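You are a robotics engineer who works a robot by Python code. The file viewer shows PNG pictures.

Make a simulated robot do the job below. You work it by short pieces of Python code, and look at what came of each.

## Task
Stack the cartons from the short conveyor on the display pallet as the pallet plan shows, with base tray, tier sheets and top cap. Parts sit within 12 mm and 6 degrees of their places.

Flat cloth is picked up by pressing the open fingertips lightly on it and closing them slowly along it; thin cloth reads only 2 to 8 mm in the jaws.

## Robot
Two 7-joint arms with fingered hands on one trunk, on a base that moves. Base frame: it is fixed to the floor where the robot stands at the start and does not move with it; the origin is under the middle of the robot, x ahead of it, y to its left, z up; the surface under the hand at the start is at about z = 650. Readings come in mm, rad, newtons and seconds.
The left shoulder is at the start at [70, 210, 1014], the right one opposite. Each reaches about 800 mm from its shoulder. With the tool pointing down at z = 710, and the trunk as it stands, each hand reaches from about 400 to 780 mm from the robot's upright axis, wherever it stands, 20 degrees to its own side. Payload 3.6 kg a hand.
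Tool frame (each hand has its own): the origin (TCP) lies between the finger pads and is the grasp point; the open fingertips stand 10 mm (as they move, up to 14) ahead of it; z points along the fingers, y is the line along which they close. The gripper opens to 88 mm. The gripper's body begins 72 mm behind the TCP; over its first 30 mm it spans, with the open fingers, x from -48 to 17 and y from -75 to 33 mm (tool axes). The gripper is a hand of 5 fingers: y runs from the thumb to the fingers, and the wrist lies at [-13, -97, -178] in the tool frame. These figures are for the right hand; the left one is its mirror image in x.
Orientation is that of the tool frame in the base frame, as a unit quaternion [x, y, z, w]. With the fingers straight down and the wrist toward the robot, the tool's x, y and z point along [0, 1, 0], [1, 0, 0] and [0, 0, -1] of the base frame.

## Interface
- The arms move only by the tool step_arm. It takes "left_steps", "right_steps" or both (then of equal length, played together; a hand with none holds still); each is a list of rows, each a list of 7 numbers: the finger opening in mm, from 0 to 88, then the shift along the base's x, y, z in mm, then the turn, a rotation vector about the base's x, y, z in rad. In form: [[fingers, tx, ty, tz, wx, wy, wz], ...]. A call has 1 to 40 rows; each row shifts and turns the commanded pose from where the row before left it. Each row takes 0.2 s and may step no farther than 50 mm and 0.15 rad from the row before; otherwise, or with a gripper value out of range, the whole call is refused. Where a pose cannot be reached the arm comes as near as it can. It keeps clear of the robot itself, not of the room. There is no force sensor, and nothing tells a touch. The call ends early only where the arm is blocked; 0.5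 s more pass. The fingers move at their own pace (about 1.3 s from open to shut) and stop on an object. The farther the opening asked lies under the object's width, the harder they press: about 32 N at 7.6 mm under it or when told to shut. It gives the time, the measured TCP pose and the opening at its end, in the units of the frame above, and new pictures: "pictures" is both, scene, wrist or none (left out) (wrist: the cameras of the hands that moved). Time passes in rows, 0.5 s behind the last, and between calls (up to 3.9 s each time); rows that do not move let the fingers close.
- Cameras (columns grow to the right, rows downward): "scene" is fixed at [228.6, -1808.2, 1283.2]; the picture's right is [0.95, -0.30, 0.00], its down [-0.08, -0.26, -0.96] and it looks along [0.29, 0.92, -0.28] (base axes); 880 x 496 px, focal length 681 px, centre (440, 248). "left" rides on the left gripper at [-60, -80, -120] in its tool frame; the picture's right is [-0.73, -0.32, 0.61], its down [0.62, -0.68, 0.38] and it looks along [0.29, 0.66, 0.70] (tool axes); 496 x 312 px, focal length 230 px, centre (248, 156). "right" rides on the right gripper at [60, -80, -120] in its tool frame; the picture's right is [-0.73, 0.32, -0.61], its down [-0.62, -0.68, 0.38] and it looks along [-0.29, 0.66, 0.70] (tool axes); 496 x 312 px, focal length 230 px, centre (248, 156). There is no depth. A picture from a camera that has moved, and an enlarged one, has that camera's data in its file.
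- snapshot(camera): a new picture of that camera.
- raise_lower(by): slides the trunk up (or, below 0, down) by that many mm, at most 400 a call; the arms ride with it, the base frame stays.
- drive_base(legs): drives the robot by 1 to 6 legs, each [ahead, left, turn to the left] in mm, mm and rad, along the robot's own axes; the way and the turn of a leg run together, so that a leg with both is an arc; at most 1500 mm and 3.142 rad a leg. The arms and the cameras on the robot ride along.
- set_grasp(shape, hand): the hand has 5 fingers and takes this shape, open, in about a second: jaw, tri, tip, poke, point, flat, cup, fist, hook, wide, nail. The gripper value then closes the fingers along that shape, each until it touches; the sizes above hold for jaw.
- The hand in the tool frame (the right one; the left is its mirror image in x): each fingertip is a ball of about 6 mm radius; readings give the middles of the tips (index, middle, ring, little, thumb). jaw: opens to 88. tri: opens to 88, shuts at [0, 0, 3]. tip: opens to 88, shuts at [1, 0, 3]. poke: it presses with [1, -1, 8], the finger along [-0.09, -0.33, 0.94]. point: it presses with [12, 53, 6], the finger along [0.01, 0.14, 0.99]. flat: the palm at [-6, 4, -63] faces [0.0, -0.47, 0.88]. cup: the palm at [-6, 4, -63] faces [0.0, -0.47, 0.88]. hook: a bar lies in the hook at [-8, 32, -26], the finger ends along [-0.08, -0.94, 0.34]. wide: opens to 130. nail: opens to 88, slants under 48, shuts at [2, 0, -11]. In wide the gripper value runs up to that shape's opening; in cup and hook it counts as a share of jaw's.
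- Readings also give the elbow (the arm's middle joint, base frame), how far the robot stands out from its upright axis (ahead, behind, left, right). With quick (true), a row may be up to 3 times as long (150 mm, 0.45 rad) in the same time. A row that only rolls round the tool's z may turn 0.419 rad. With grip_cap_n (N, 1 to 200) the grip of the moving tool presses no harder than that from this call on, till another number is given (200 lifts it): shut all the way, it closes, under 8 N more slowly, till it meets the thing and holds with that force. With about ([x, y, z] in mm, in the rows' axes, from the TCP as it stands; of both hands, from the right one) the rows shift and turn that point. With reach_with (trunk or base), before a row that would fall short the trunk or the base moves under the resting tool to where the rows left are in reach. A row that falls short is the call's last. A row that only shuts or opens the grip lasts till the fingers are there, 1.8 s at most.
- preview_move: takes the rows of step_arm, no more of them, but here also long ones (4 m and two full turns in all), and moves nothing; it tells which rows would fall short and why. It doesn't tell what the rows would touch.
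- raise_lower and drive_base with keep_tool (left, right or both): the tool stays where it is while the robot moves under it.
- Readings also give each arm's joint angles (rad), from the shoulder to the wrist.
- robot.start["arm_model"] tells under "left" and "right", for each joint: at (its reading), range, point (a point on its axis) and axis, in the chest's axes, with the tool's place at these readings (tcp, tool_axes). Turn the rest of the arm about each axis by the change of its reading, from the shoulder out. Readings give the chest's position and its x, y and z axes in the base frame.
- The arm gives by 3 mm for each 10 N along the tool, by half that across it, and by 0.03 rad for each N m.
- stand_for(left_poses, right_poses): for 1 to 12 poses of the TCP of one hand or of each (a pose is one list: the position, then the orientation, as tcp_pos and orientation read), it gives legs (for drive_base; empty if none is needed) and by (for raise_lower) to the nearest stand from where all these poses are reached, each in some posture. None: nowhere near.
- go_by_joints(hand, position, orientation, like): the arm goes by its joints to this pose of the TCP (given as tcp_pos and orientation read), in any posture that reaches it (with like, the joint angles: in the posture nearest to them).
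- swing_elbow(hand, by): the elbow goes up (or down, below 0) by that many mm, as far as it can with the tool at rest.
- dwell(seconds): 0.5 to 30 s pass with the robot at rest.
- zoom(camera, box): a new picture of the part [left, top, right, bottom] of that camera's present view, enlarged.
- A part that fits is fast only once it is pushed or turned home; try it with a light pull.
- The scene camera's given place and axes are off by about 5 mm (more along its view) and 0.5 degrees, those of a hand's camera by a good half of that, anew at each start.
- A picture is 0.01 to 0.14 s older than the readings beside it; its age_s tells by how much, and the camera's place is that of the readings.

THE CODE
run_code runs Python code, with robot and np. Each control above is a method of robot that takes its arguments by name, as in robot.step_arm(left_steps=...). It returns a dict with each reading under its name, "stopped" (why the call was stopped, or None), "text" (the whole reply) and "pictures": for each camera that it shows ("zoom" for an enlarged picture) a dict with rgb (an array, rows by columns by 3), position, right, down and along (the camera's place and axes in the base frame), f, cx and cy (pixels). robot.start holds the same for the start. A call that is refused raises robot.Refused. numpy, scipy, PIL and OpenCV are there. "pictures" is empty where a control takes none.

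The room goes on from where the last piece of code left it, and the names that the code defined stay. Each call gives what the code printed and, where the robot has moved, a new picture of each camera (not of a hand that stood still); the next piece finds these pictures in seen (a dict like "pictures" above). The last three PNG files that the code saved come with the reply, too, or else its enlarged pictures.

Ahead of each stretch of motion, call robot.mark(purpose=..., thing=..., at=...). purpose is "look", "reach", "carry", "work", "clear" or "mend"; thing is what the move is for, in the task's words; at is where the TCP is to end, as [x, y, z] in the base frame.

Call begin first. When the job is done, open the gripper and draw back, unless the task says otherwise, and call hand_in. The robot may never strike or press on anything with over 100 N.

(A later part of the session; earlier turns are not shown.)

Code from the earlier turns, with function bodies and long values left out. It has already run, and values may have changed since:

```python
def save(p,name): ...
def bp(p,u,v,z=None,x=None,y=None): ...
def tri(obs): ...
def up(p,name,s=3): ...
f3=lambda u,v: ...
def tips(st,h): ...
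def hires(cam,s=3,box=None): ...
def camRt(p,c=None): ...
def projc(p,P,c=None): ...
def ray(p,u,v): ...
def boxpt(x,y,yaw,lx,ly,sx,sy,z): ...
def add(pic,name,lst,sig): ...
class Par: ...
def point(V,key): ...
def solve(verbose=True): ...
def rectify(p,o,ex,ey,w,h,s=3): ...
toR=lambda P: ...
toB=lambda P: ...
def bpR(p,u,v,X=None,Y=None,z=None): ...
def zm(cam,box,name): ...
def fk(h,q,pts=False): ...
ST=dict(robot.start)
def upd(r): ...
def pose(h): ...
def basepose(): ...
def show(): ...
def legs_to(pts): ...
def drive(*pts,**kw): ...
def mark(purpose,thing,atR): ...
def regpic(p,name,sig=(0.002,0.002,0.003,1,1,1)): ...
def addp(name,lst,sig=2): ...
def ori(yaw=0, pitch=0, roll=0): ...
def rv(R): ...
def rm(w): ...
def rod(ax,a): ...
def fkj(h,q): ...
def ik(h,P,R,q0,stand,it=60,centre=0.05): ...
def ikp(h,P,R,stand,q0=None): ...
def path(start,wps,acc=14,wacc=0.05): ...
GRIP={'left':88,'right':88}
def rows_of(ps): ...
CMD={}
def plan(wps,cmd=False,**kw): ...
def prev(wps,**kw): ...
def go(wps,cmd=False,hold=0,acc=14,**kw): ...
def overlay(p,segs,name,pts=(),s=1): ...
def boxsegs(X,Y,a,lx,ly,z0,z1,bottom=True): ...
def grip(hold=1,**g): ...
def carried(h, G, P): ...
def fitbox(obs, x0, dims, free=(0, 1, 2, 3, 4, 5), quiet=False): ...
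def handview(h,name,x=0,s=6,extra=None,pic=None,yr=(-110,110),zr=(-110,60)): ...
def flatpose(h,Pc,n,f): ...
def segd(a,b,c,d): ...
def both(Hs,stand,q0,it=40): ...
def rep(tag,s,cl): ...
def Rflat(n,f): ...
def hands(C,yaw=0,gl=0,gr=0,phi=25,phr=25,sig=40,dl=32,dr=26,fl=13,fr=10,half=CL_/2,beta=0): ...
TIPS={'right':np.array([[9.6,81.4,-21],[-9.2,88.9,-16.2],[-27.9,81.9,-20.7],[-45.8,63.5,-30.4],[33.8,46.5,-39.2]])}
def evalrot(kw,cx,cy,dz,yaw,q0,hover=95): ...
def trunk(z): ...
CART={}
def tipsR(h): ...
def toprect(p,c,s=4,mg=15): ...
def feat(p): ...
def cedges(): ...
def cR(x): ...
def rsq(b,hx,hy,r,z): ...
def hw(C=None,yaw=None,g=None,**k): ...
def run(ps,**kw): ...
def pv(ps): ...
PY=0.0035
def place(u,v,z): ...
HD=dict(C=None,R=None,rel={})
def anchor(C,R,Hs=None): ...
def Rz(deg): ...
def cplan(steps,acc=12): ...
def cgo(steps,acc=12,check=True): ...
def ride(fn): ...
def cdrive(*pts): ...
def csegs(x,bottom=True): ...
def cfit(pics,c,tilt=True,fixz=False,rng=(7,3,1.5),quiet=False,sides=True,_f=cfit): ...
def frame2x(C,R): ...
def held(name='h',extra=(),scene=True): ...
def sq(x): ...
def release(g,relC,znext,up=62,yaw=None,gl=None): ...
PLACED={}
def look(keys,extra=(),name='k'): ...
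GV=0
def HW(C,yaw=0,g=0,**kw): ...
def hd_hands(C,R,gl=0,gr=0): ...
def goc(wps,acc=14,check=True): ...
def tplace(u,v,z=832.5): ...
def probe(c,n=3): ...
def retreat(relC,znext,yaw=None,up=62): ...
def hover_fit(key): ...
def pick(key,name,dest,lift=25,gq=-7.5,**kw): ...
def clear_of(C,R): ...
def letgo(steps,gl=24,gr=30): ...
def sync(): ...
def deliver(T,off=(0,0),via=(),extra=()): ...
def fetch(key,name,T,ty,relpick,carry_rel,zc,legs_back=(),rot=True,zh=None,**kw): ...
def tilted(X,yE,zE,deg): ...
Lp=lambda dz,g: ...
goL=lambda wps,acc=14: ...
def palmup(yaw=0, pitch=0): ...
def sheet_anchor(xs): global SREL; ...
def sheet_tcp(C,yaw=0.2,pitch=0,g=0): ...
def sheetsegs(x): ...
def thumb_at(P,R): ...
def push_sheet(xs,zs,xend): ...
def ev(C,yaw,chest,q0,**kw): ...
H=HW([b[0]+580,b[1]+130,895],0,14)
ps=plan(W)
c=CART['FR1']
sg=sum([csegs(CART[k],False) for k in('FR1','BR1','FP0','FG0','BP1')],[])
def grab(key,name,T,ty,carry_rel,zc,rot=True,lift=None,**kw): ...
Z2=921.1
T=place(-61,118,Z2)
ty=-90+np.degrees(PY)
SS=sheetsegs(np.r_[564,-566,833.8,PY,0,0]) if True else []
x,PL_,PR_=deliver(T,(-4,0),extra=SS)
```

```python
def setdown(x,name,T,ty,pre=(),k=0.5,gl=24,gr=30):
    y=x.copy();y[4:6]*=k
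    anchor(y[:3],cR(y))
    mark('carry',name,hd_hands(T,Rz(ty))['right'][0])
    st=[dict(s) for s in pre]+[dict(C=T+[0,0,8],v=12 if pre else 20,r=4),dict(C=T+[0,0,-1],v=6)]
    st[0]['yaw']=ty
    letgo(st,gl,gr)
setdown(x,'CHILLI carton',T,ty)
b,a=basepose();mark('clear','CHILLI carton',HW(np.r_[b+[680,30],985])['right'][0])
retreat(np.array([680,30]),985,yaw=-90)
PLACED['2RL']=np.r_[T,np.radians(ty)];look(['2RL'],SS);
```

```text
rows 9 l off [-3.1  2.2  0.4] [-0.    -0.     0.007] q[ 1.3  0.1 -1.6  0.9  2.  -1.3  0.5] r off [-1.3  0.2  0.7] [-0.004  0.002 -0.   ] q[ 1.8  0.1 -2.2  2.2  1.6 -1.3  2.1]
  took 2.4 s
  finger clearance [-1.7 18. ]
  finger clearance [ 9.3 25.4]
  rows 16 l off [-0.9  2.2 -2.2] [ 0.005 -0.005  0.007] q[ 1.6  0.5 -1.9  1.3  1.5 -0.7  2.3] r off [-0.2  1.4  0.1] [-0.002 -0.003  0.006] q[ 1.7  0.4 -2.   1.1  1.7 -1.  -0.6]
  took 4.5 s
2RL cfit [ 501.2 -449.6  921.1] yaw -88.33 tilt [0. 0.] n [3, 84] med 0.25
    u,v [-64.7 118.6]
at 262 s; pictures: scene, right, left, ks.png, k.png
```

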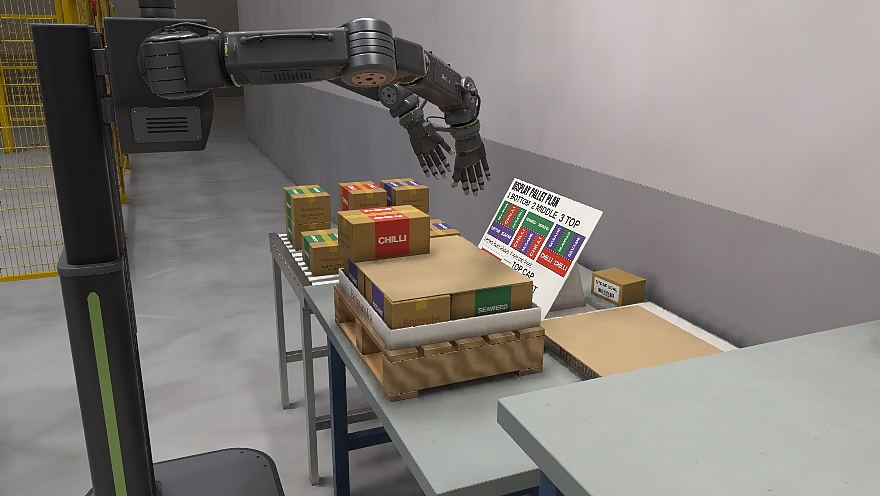

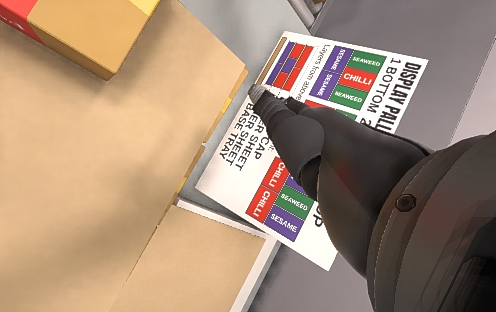

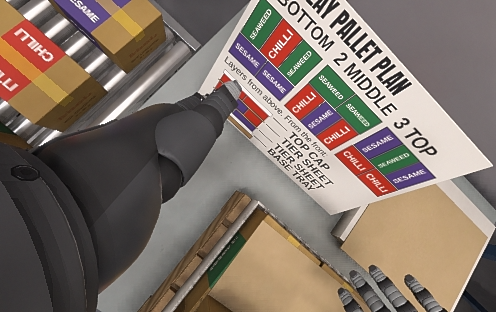

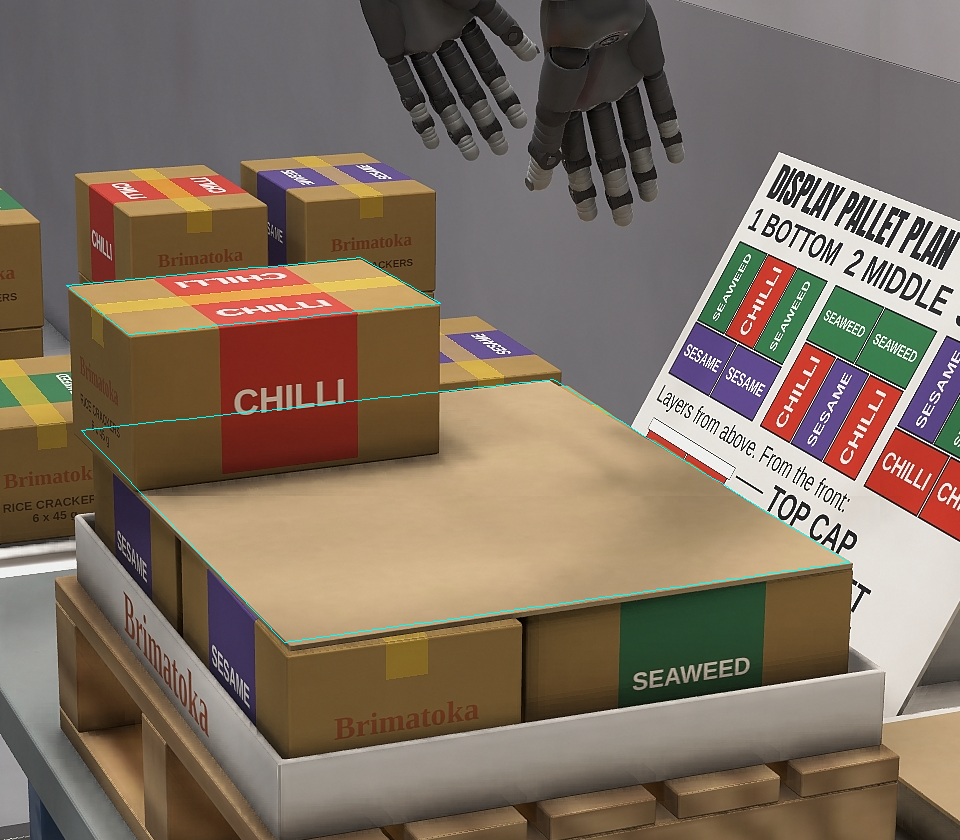

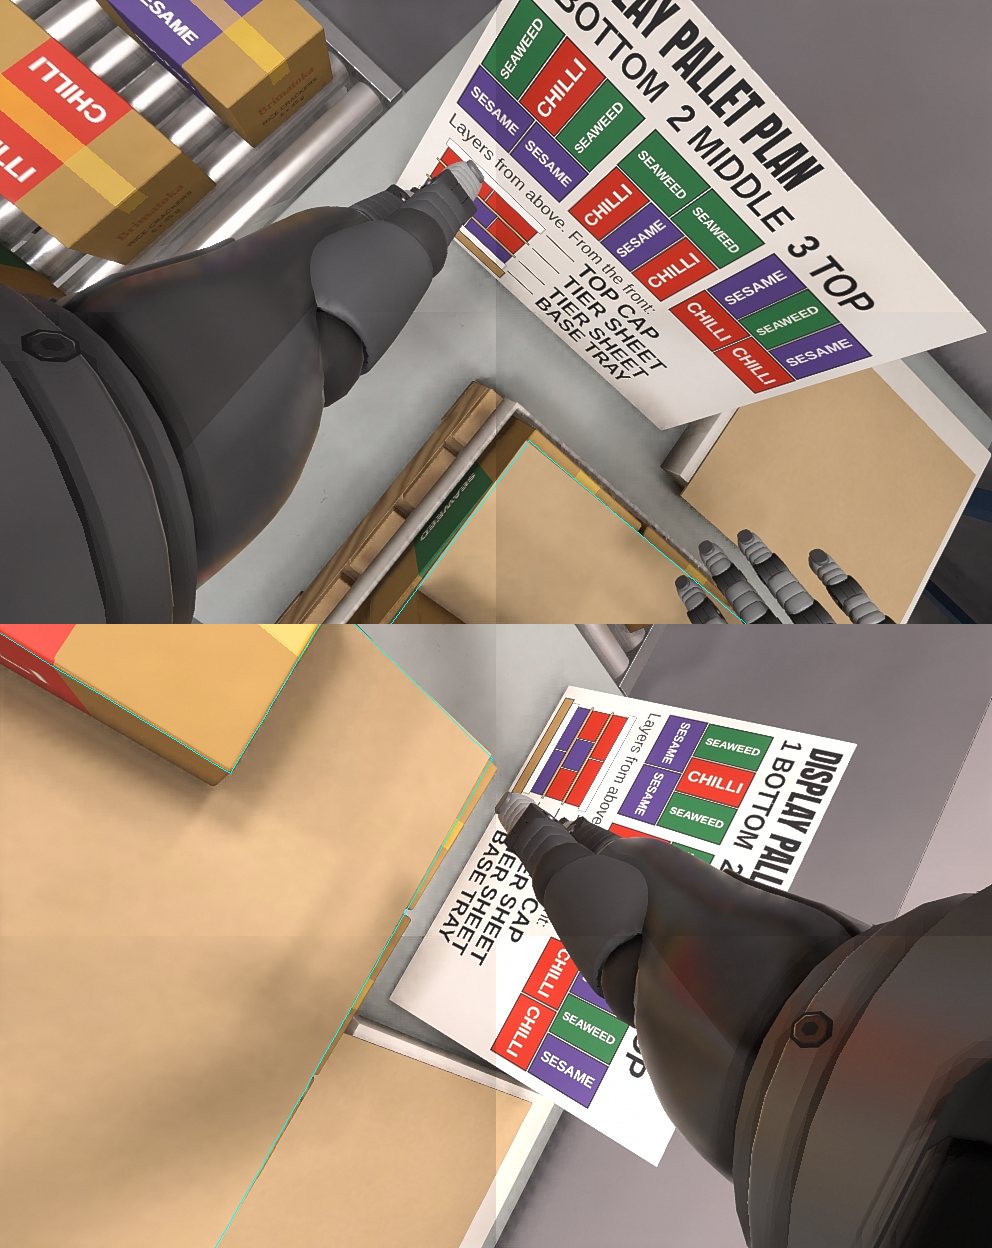

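```python
def goto_pick(key,name,relpick,via=()):
    c=CART[key];mark('reach',name,HW(c[:3])['right'][0])
    cdrive(*via,(c[0]-relpick[0],c[1]-relpick[1],0));hover_fit(key)
CART['BP1'][1]=305.5
goto_pick('BP1','SESAME carton',(722,30))
T=place(-59,-0.5,Z2)
sync();c=CART['BP1'];yw=np.degrees(c[3]);kw=dict(phi=35,phr=30)
ps=path({h:(CMD[h][0],CMD[h][1],GV) for h in('left','right')},[HW(c[:3]+[0,0,54],yw,13,v=35,r=14,**kw),HW(c[:3],yw,8,v=25,r=6,**kw),HW(c[:3],yw,-7.5,v=6,**kw)])
ok=pv(ps);print(ok)
if ok:
    grab('BP1','SESAME carton',T,ty,(465,-70),1024,**kw)
    x,PL_,PR_=deliver(T,(-4,-7),extra=SS)
```

```text
base [ 93.  277.2] 0.01 None took 3.9 s
cfit [818.7 304.5 821.4] yaw -0.59 tilt [-0. -0.] n [50, 66] med 0.63
  was [820.4 305.5 819.4] 0.71
True
  rows 10 l off [ 1.7  4.1 -1.5] [0.008 0.004 0.006] q[ 1.2  0.1 -1.8  0.6  1.6 -0.5  1.8] r off [-1.2 -1.7 -0.4] [-0.002 -0.    -0.004] q[ 1.3  0.1 -2.   0.6  1.5 -0.7 -0.6]
  took 2.6 s
  rows 20 l off [4.1 0.  1.1] [-0.004 -0.011  0.011] q[ 1.5  0.3 -1.6  1.2  2.1 -1.2  0.6] r off [-5.3  1.4 -1. ] [ 0.003  0.018 -0.003] q[ 2.2 -0.  -2.1  2.1  2.  -1.3  2. ]
  took 4.8 s
cfit [ 554.9  208.  1021.3] yaw -91.06 tilt [-0.1 -5.3] n [51] med 0.24
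  base [  40. -490.] -0.006 None took 5.1 s
cfit [ 500.6 -565.6 1020.9] yaw -92.96 tilt [-0.4 -3.7] n [43, 39] med 1.63
cfit [ 498.9 -566.7 1018.2] yaw -91.73 tilt [-2.3 -3.8] n [50] med 0.12
cmd [ 503.8 -567.4 1024. ] [-90.92   0.     0.  ]
  left tips in carton frame [[24.5, 89.5, -17.2], [15.3, 91.0, -35.1], [-5.7, 90.0, -38.1], [-32.7, 87.7, -32.7], [22.8, 83.7, 27.8]] give [0.5 0.1 1.1 1.2 0. ]
  right tips in carton frame [[-16.3, -92.4, -29.0], [3.9, -92.3, -28.3], [16.1, -99.3, -13.9], [24.1, -110.6, 10.6], [-56.6, -101.5, -10.1]] give [-0.  -0.7  0.6  0.6 -1.1]
target [ 507.302 -568.606  921.1  ]
at 278 s; pictures: scene, right, left, h.png
```

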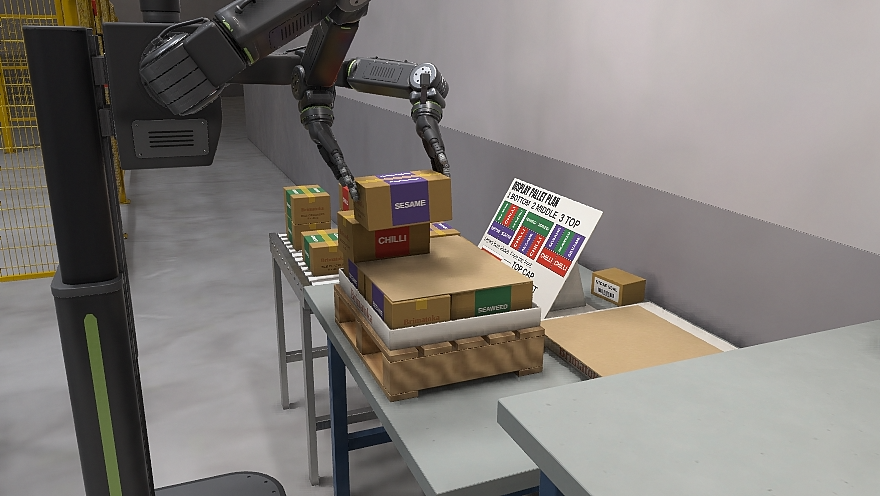

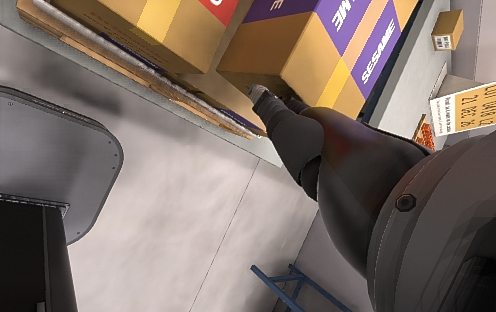

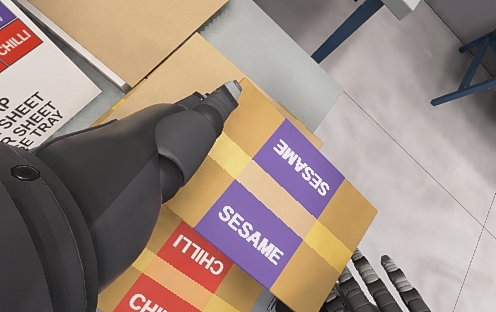

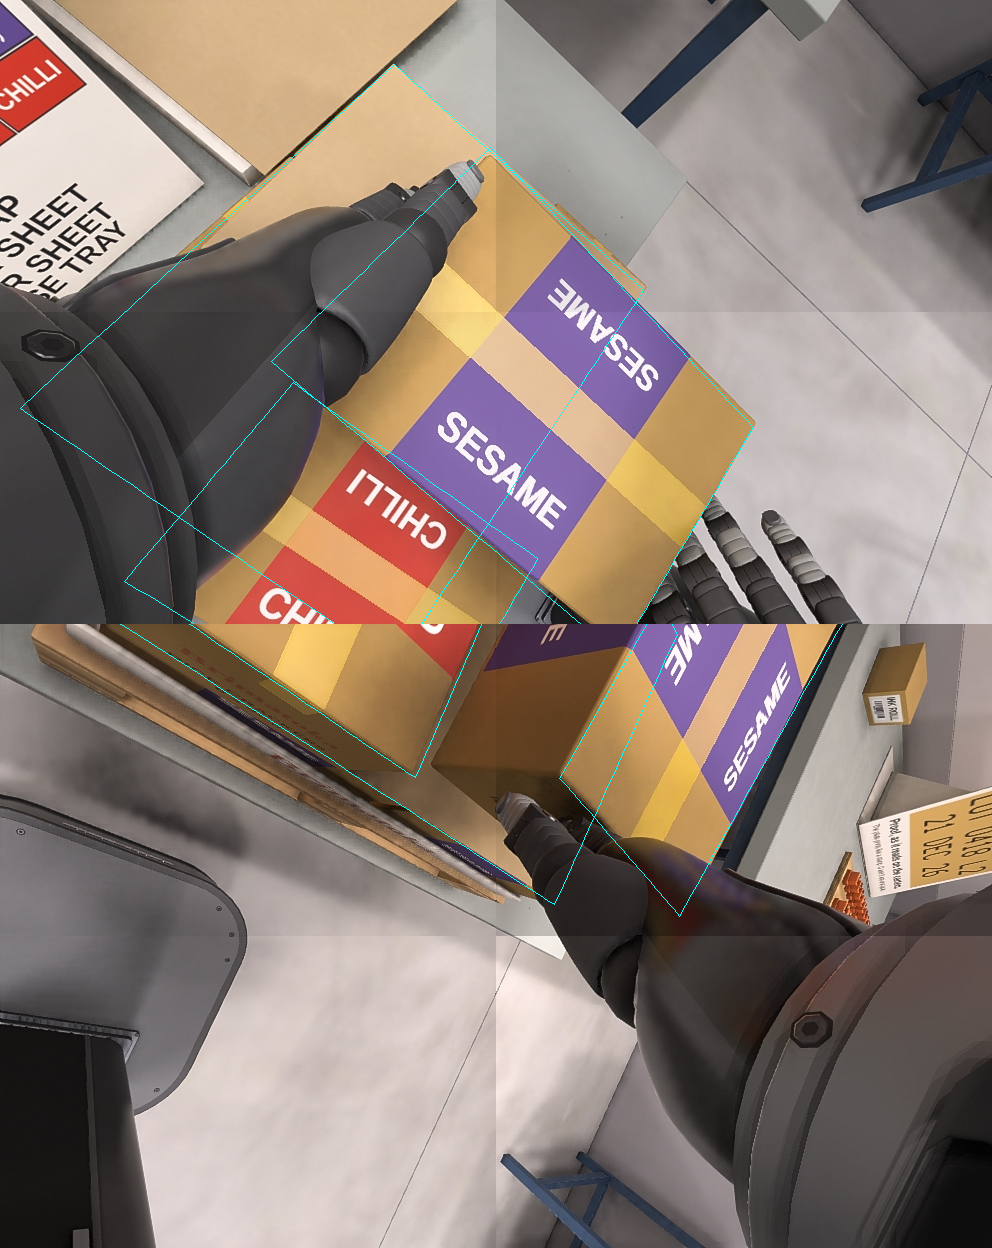

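```python
PS_=hires('scene',4,[320,140,560,350])
for pics in([PL_],[PR_],[PS_],[PL_,PS_],[PR_,PS_],[PL_,PR_,PS_]):
    print([p['cam'] for p in pics]);xx=cfit(pics,x,rng=(7,4,2,1.5));cfit(pics,PLACED['2RL'],tilt=False,fixz=True,rng=(6,3,2))
overlay(PS_,csegs(xx,True)+csegs(PLACED['2RL'],False),'s.png')
```

```text
['left']
cfit [ 498.9 -566.7 1018.2] yaw -91.73 tilt [-2.3 -3.8] n [50] med 0.12
cfit [ 500.2 -451.1  921.1] yaw -88.25 tilt [ 0. -0.] n [39] med 0.44
['right']
cfit [ 502.7 -565.4 1019.8] yaw -93.05 tilt [-2.5 -1.9] n [48] med 0.35
cfit [ 502.6 -449.5  921.1] yaw -88.44 tilt [0. 0.] n [5] med 0.09
['scene']
cfit [ 498.6 -560.8 1022. ] yaw -88.70 tilt [-0.3 -3.1] n [18] med 0.06
cfit [ 501.4 -447.6  921.1] yaw -87.72 tilt [ 0. -0.] n [19] med 0.16
['left', 'scene']
cfit [ 498.8 -566.7 1017.9] yaw -91.74 tilt [-2.2 -3.5] n [50, 15] med 0.18
cfit [ 500.2 -451.1  921.1] yaw -88.18 tilt [-0. -0.] n [39, 18] med 0.57
['right', 'scene']
cfit [ 502.3 -564.8 1020.2] yaw -92.91 tilt [-2.3 -1.8] n [49, 15] med 0.57
cfit [ 502.1 -446.1  921.1] yaw -87.91 tilt [ 0. -0.] n [5, 19] med 0.18
['left', 'right', 'scene']
cfit [ 500.9 -565.5 1021.1] yaw -92.84 tilt [-0.6 -3.2] n [44, 36, 51] med 0.98
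cfit [ 500.3 -451.1  921.1] yaw -88.10 tilt [-0. -0.] n [39, 6, 18] med 0.70
at 278 s; pictures: s.png
```

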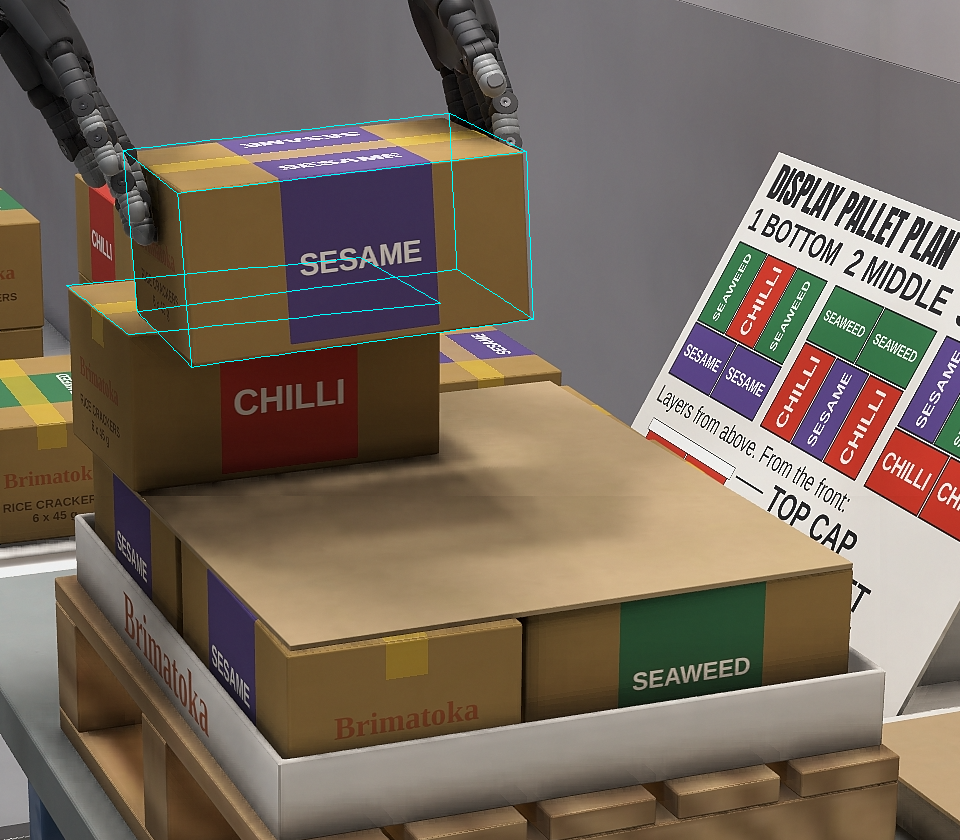

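```python
PLACED['2RL']=np.array([500.8,-450.5,Z2,np.radians(-88.2)])
x=np.array([500.5,-566,1020,np.radians(-92.0),np.radians(-1.5),np.radians(-3.0)])
T=np.array([507.5,-569.3,Z2])
setdown(x,'SESAME carton',T,-89.6,pre=[dict(C=T+[-3,-8,84],v=20,r=10),dict(C=T+[-1,-6,24],v=22,r=8)],k=0.9)
b,a=basepose();mark('clear','SESAME carton',HW(np.r_[b+[580,110],985])['right'][0])
retreat(np.array([580,110]),985,yaw=-90)
PLACED['2P']=np.r_[T,np.radians(-89.6)];look(['2RL','2P'],SS);
```

```text
rows 12 l off [-1.7  0.3  0.9] [0.    0.    0.002] q[ 1.3  0.1 -1.6  0.8  2.1 -1.3  0.4] r off [-3.8 -1.4  1.4] [-0.002  0.003  0.007] q[ 1.9 -0.  -2.2  2.1  1.7 -1.3  2.1]
  took 3.1 s
  finger clearance [ 6.4 22.3]
  rows 17 l off [-2.3  1.4 -0.9] [-0.001 -0.004  0.005] q[ 1.8  0.9 -2.   1.9  1.3 -0.7  2.5] r off [-3.1  0.   0.3] [ 0.003 -0.001  0.002] q[ 1.9  0.3 -2.2  1.6  1.6 -0.9 -0.1]
  took 4.0 s
2RL cfit [ 501.5 -447.9  921.1] yaw -88.54 tilt [-0. -0.] n [20, 27, 68] med 0.36
    u,v [-64.4 120.2]
2P cfit [ 504.2 -564.2  920.6] yaw -89.94 tilt [0. 0.] n [48, 82] med 0.35
    u,v [-62.1   4. ]
at 285 s; pictures: scene, right, left, ks.png, k.png
```

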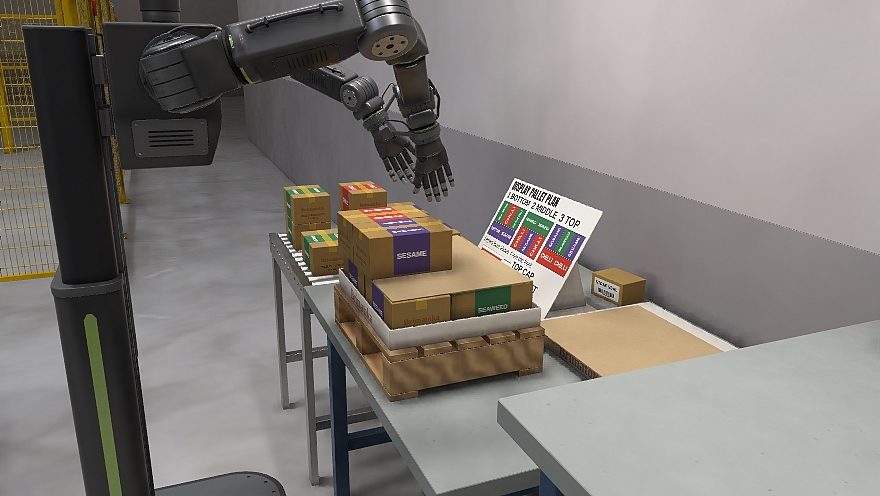

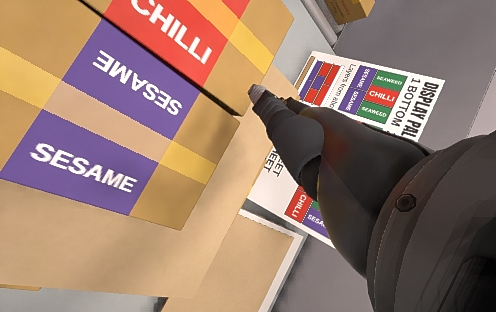

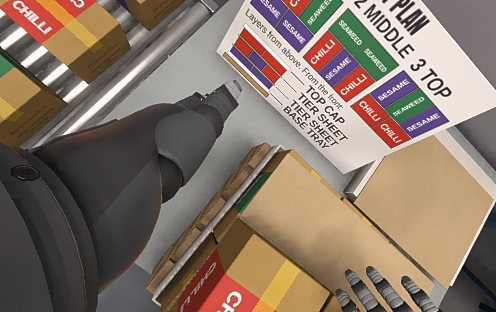

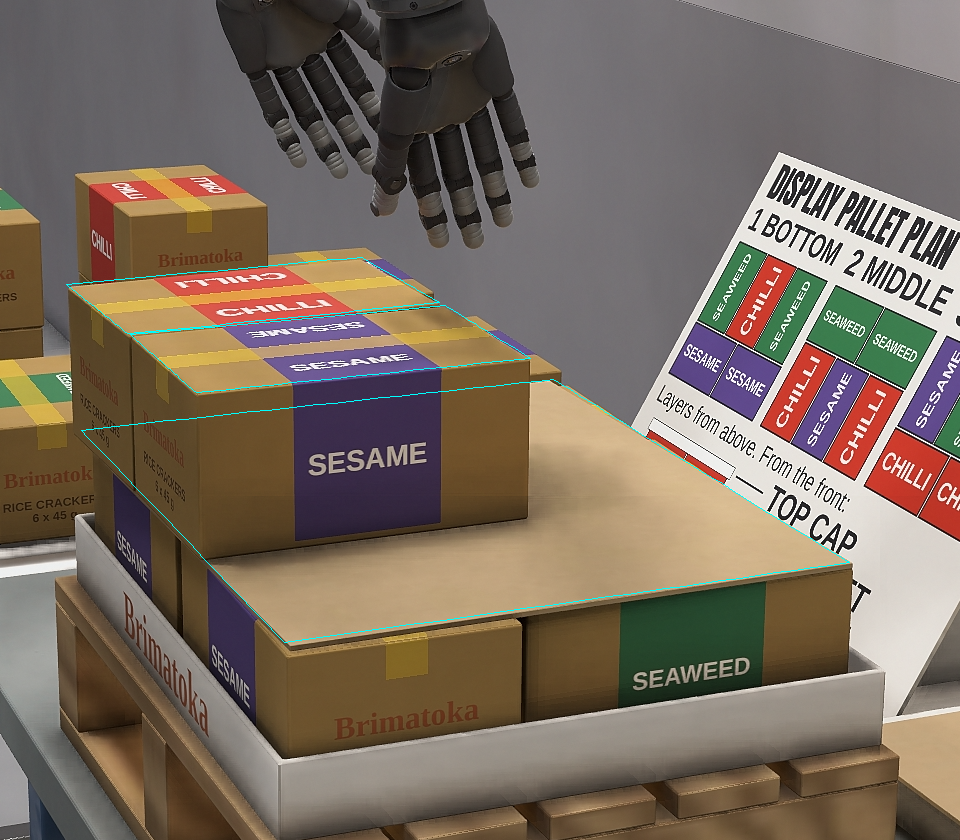

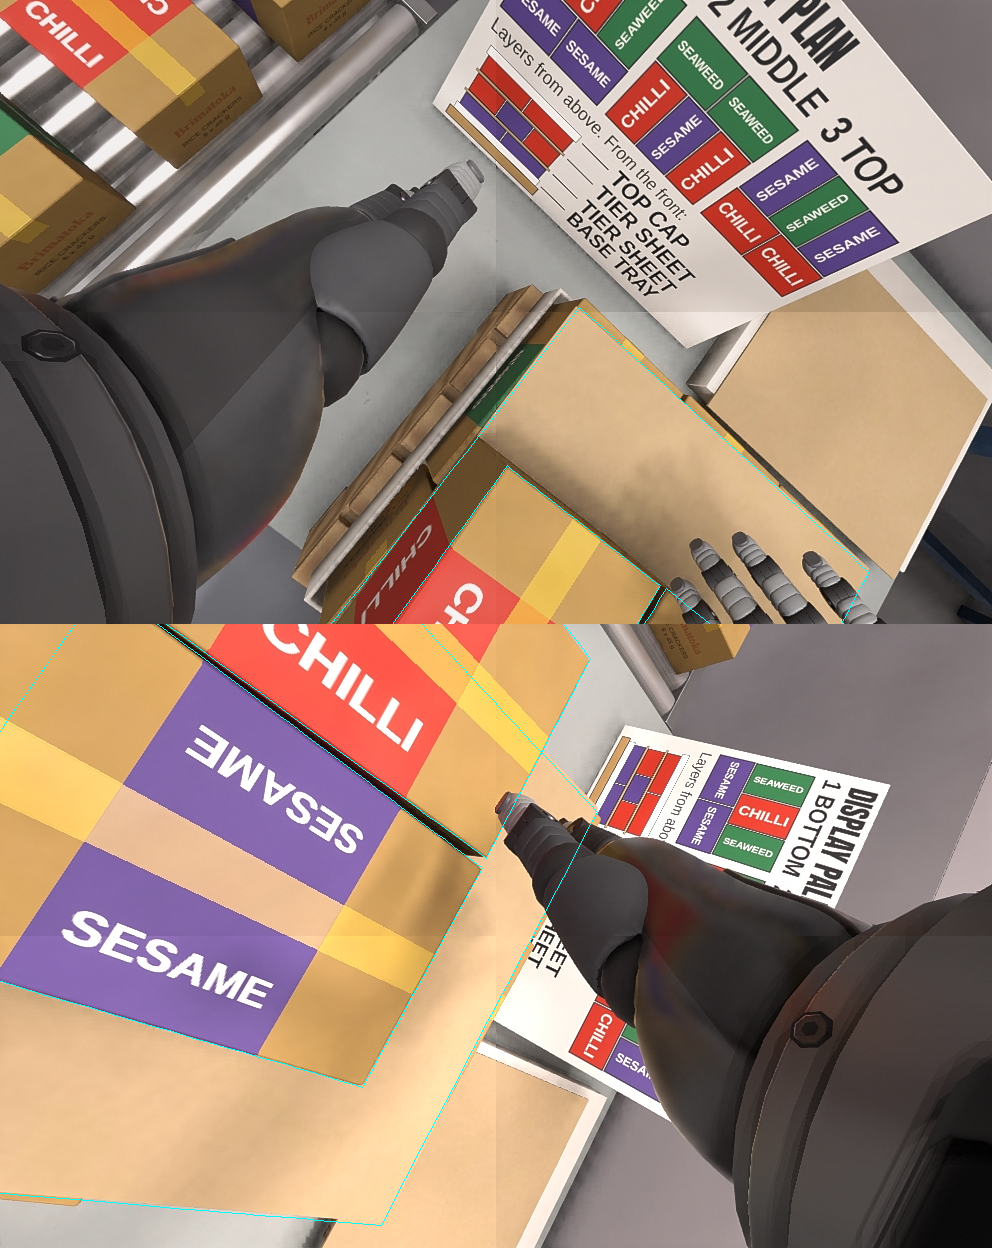

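```python
goto_pick('BR1','CHILLI carton',(580,110))
T=place(-57.5,-116,Z2)
grab('BR1','CHILLI carton',T,ty,(465,-70),1024)
x,PL_,PR_=deliver(T,(-4,-7),extra=SS)
def refine(x,nb=()):
    PS_=hires('scene',4,[320,110,560,320])
    for pics in([PR_],[PL_,PR_,PS_]):
        print([p['cam'] for p in pics]);xx=cfit(pics,x,rng=(7,4,2,1.5))
    for k in nb:
        for p in(PL_,PR_): print(k,p['cam'],end=' ');cfit([p],PLACED[k],tilt=False,fixz=True,rng=(6,3,2))
    overlay(PS_,csegs(xx,True),'s.png');return xx
xx=refine(x,['2P'])
```

```text
base [ 91.9 201.4] -0.004 None took 4.2 s
cfit [672.5 301.4 822.9] yaw -0.39 tilt [-0.  0.] n [50, 64] med 0.68
  was [673.2 305.8 819.4] 0.37
  rows 10 l off [0.8 5.7 0.5] [ 0.006 -0.002  0.005] q[ 1.3  0.7 -2.   1.6  0.9 -0.5  2.7] r off [ 0.1 -4.  -0.3] [-0.004 -0.001 -0.003] q[ 1.4  0.2 -2.1  1.3  1.2 -0.8 -0. ]
  took 2.5 s
  rows 20 l off [ 6.   1.5 -0.3] [-0.002 -0.016  0.015] q[ 1.6  0.3 -1.7  1.2  2.2 -1.2  0.7] r off [-3.7 -0.3 -1.5] [-0.     0.024 -0.003] q[ 2.1  0.1 -2.1  2.2  1.9 -1.2  1.9]
  took 4.7 s
cfit [ 554.5  132.7 1019.1] yaw -90.11 tilt [-1.1 -4.6] n [55] med 0.10
  base [  40.5 -634.6] -0.005 None took 5.4 s
cfit [ 506.9 -714.6 1020.3] yaw -90.73 tilt [-1.5 -1.6] n [23, 30] med 0.27
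cfit [ 504.  -715.8 1014.8] yaw -90.74 tilt [-1.3 -0.9] n [28] med 0.12
cmd [ 505.4 -705.1 1024. ] [-90.06   0.     0.  ]
  left tips in carton frame [[5.5, 88.8, -14.4], [-5.8, 91.7, -31.6], [-26.3, 92.6, -34.2], [-52.5, 89.5, -24.2], [8.1, 82.4, 29.9]] give [1.3 0.5 0.4 1.4 0. ]
  right tips in carton frame [[-36.4, -91.9, -27.1], [-16.2, -91.6, -30.8], [-2.1, -97.6, -18.6], [10.6, -109.1, 3.7], [-72.8, -104.0, -2.3]] give [-0.4  0.2  0.6  0.6 -1.1]
target [ 509.206 -684.101  921.1  ]
['right']
cfit [ 513.4 -720.1 1015. ] yaw -89.40 tilt [-0.2 -3.8] n [30] med 0.15
['left', 'right', 'scene']
cfit [ 506.9 -714.6 1020.3] yaw -90.72 tilt [-1.5 -1.6] n [20, 30, 27] med 0.32
2P left cfit [ 503.6 -565.2  920.6] yaw -89.68 tilt [ 0. -0.] n [41] med 0.25
2P right cfit [ 504.7 -564.2  920.6] yaw -89.91 tilt [-0.  0.] n [5] med 0.03
at 302 s; pictures: scene, right, left, h.png, s.png
```

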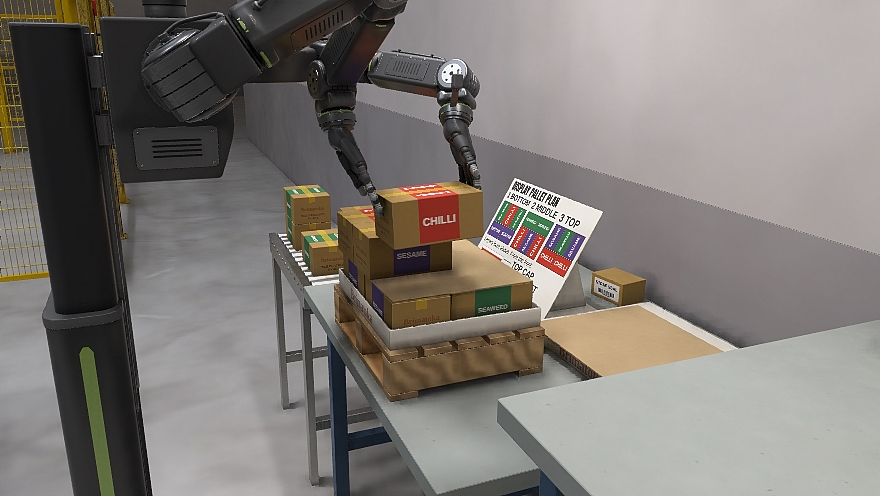

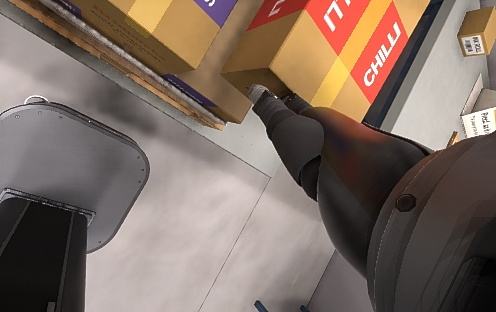

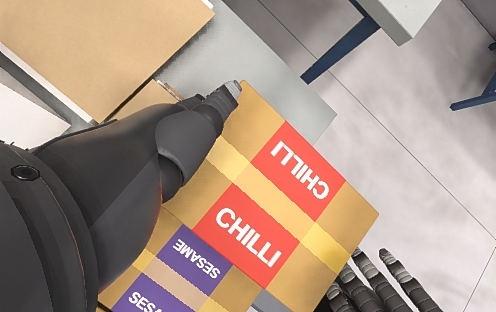

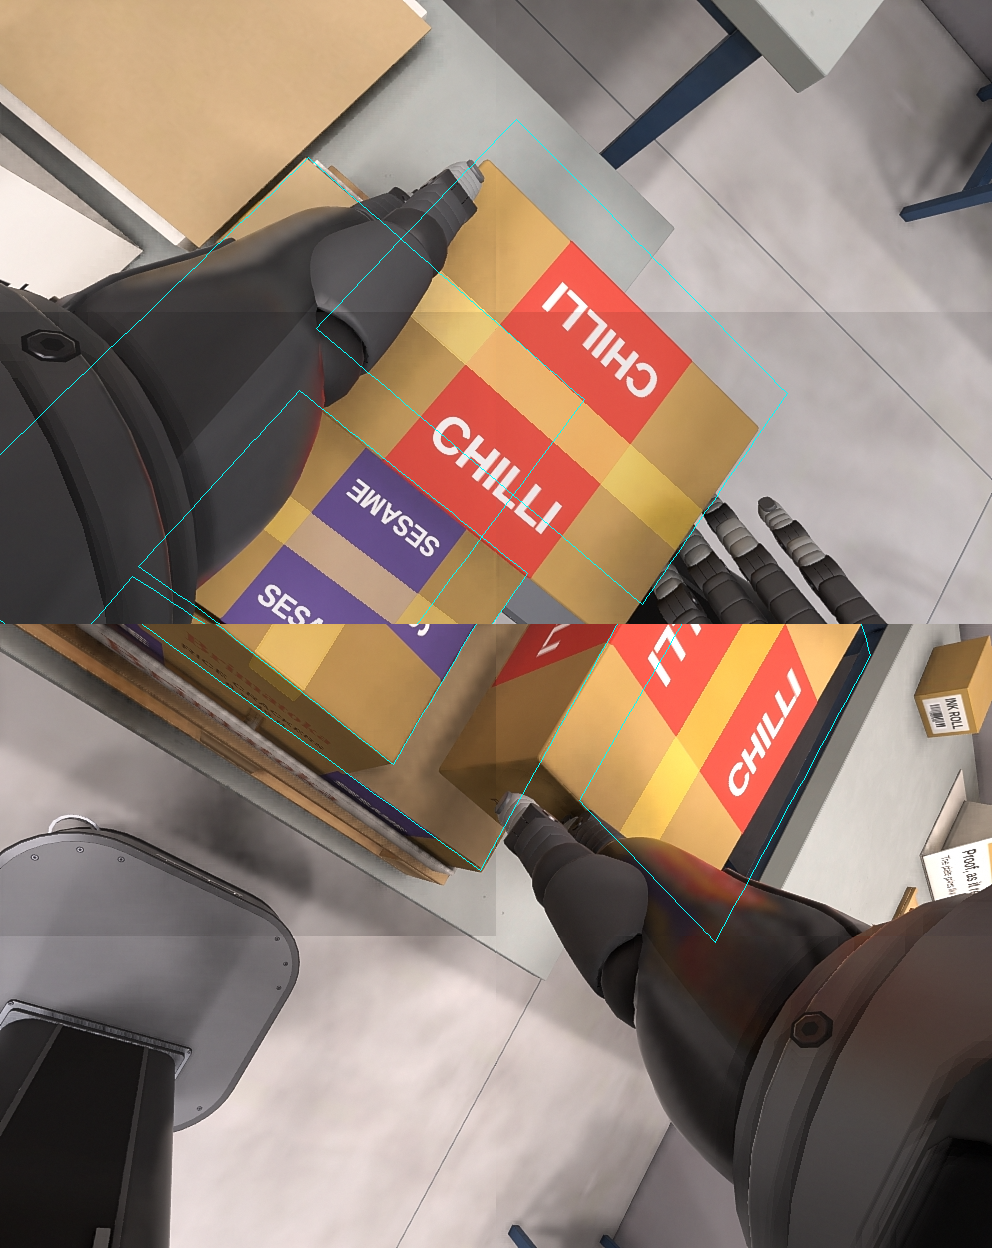

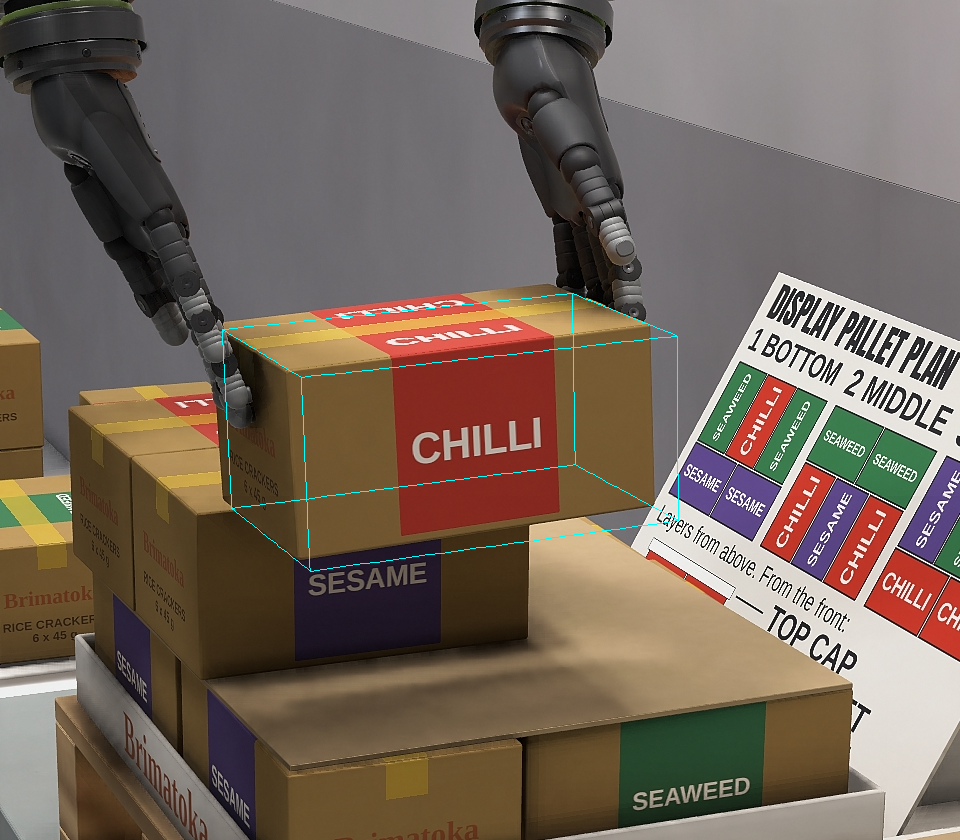

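```python
def fixcmd():
    d=np.mean([pose(h)[0]-CMD[h][0] for h in('left','right')],0);d[2]=0
    for h in CMD: CMD[h]=(CMD[h][0]+d,CMD[h][1])
    if HD['C'] is not None: HD['C']=HD['C']+d
    print('  cmd shift',d.round(1))
print(ST['robot x, y, heading'],ST['chest position'],toR(np.array(ST['chest position'])))
fixcmd()
x,PL_,PR_=held(extra=SS+csegs(PLACED['2P'],False));sq(x);xx=refine(x,['2P'])
```

```text
[96.7, -628.5, 0.084] [103.0, -626.6, 1233.4] [  46.899 -633.275 1233.4  ]
  cmd shift [2.7 9.6 0. ]
cfit [ 506.9 -693.5 1019.9] yaw -91.14 tilt [-0.9 -2.4] n [46, 48] med 0.91
cfit [ 505.3 -694.1 1018.5] yaw -90.48 tilt [-1.8 -4.2] n [50] med 0.08
cmd [ 508.1 -695.5 1024. ] [-90.06   0.     0.  ]
  left tips in carton frame [[26.2, 89.1, -15.6], [15.1, 91.6, -33.0], [-5.5, 92.3, -35.9], [-31.7, 89.2, -26.1], [28.3, 83.4, 28.8]] give [1.3 0.5 0.4 1.4 0. ]
  right tips in carton frame [[-14.2, -92.1, -26.1], [6.0, -91.7, -29.6], [20.0, -97.4, -17.1], [32.6, -108.5, 5.5], [-50.8, -104.1, -1.4]] give [-0.4  0.2  0.6  0.6 -1.1]
['right']
cfit [ 507.1 -693.2 1019.7] yaw -91.67 tilt [-2.4 -1.5] n [48] med 0.40
['left', 'right', 'scene']
cfit [ 507.  -693.2 1020. ] yaw -91.06 tilt [-1.1 -2.2] n [44, 47, 71] med 0.78
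2P left cfit [ 503.6 -565.2  920.6] yaw -89.68 tilt [ 0. -0.] n [41] med 0.25
2P right cfit [ 504.6 -564.2  920.6] yaw -89.84 tilt [-0.  0.] n [5] med 0.03
at 302 s; pictures: h.png, s.png
```

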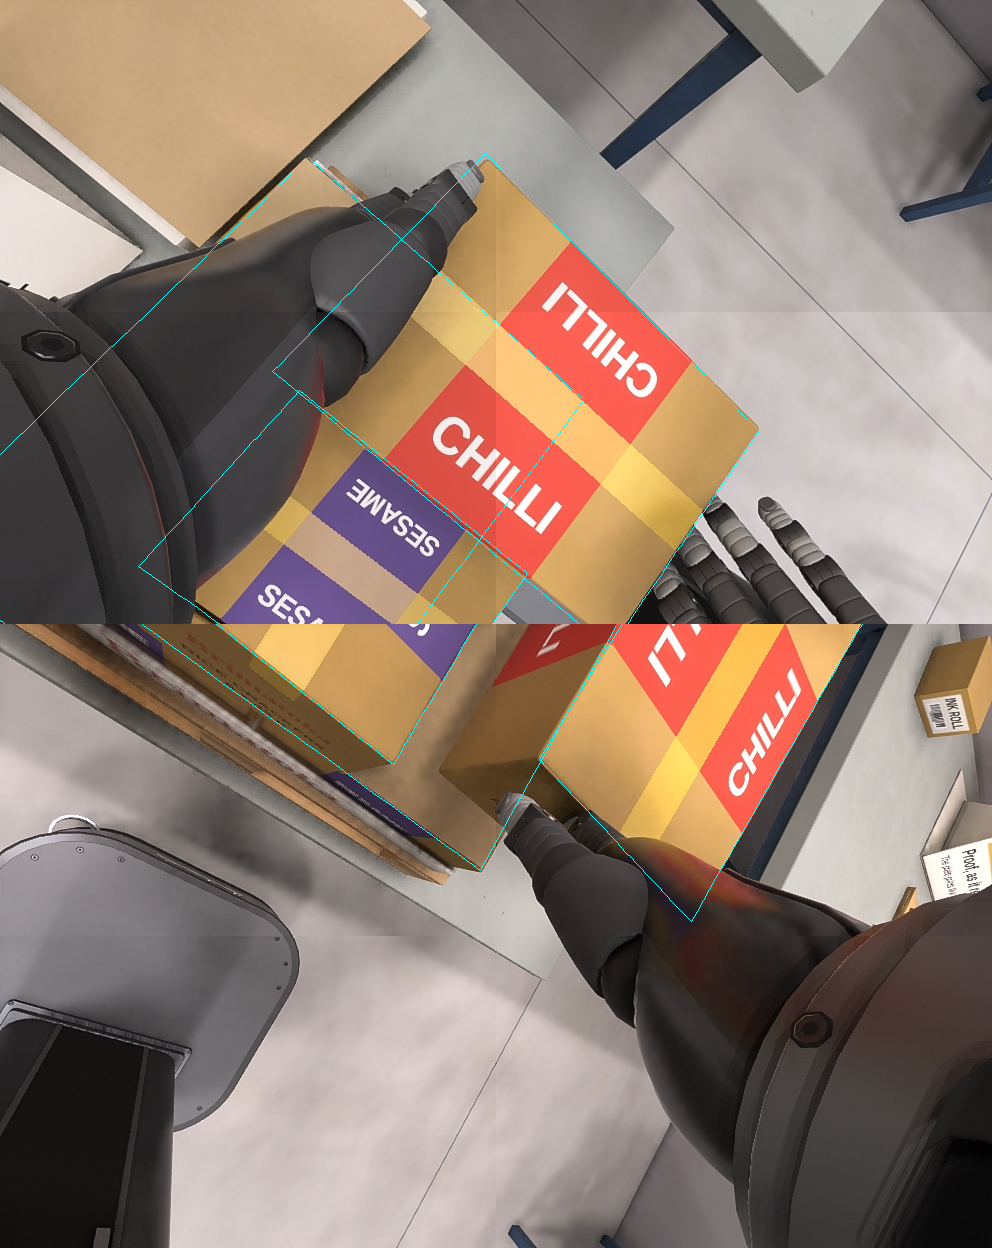

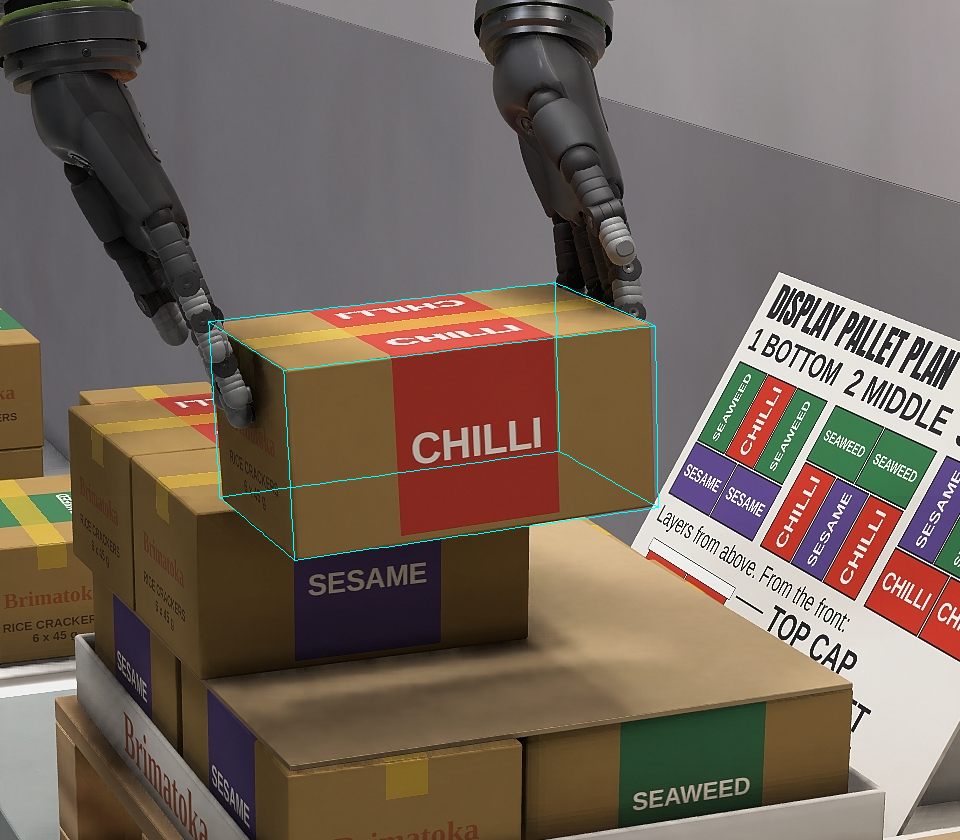

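```python
def deliver(T,off=(0,0),via=(),extra=()):
    c=frame2x(HD['C'],HD['R']);p=robot.snapshot(camera='left')['pictures']['left'];p['cam']='left';x=cfit([p],c)
    b,a=basepose();rel=(x[:2]-b)@rm([0,0,a])[:2,:2];B=T[:2]+off-rel
    cdrive(*via,(B[0],B[1],0));fixcmd()
    x,PL_,PR_=held(extra=list(extra)+sum([csegs(v,False) for k,v in PLACED.items() if abs(v[2]-T[2])<20],[]));sq(x);print('target',T)
    return x,PL_,PR_
x=xx.copy();x[4]=np.radians(-1.5);x[5]=np.radians(-2.6)
T=np.array([509.5,-683.8,Z2])
setdown(x,'CHILLI carton',T,-89.7,pre=[dict(C=T+[-2,-8,84],v=20,r=10),dict(C=T+[-1,-6,24],v=22,r=8)],k=0.9)
b,a=basepose();mark('clear','CHILLI carton',HW(np.r_[b+[530,100],985])['right'][0])
retreat(np.array([530,100]),985,yaw=-90)
PLACED['2RR']=np.r_[T,np.radians(-89.7)];look(['2RL','2P','2RR'],SS);
```

```text
rows 12 l off [-0.3 -0.1  1.4] [-0.004  0.003  0.002] q[ 1.4  0.1 -1.7  0.9  2.1 -1.3  0.5] r off [-1.3 -1.3  0.8] [-0.001  0.006  0.002] q[ 1.9  0.  -2.2  2.2  1.6 -1.2  2.1]
  took 3.1 s
  finger clearance [ 3.2 18.6]
  finger clearance [10.8 23.9]
  rows 16 l off [0.2 2.5 0.1] [-0.003 -0.003  0.002] q[ 1.8  1.  -2.1  2.1  1.1 -0.8  2.7] r off [-1.2 -0.9  1.5] [-0.002  0.004 -0.   ] q[ 1.9  0.4 -2.2  1.9  1.4 -0.9  0.1]
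  took 4.0 s
2RL cfit [ 501.2 -448.5  921.1] yaw -88.01 tilt [ 0. -0.] n [24, 62] med 0.31
    u,v [-64.7 119.6]
2P cfit [ 503.9 -564.8  921.7] yaw -89.48 tilt [-0. -0.] n [46, 32, 70] med 0.76
    u,v [-62.4   3.3]
2RR cfit [ 507.5 -681.7  921.1] yaw -89.91 tilt [0. 0.] n [11, 48, 78] med 0.47
    u,v [ -59.2 -113.5]
at 310 s; pictures: scene, right, left, ks.png, k.png
```

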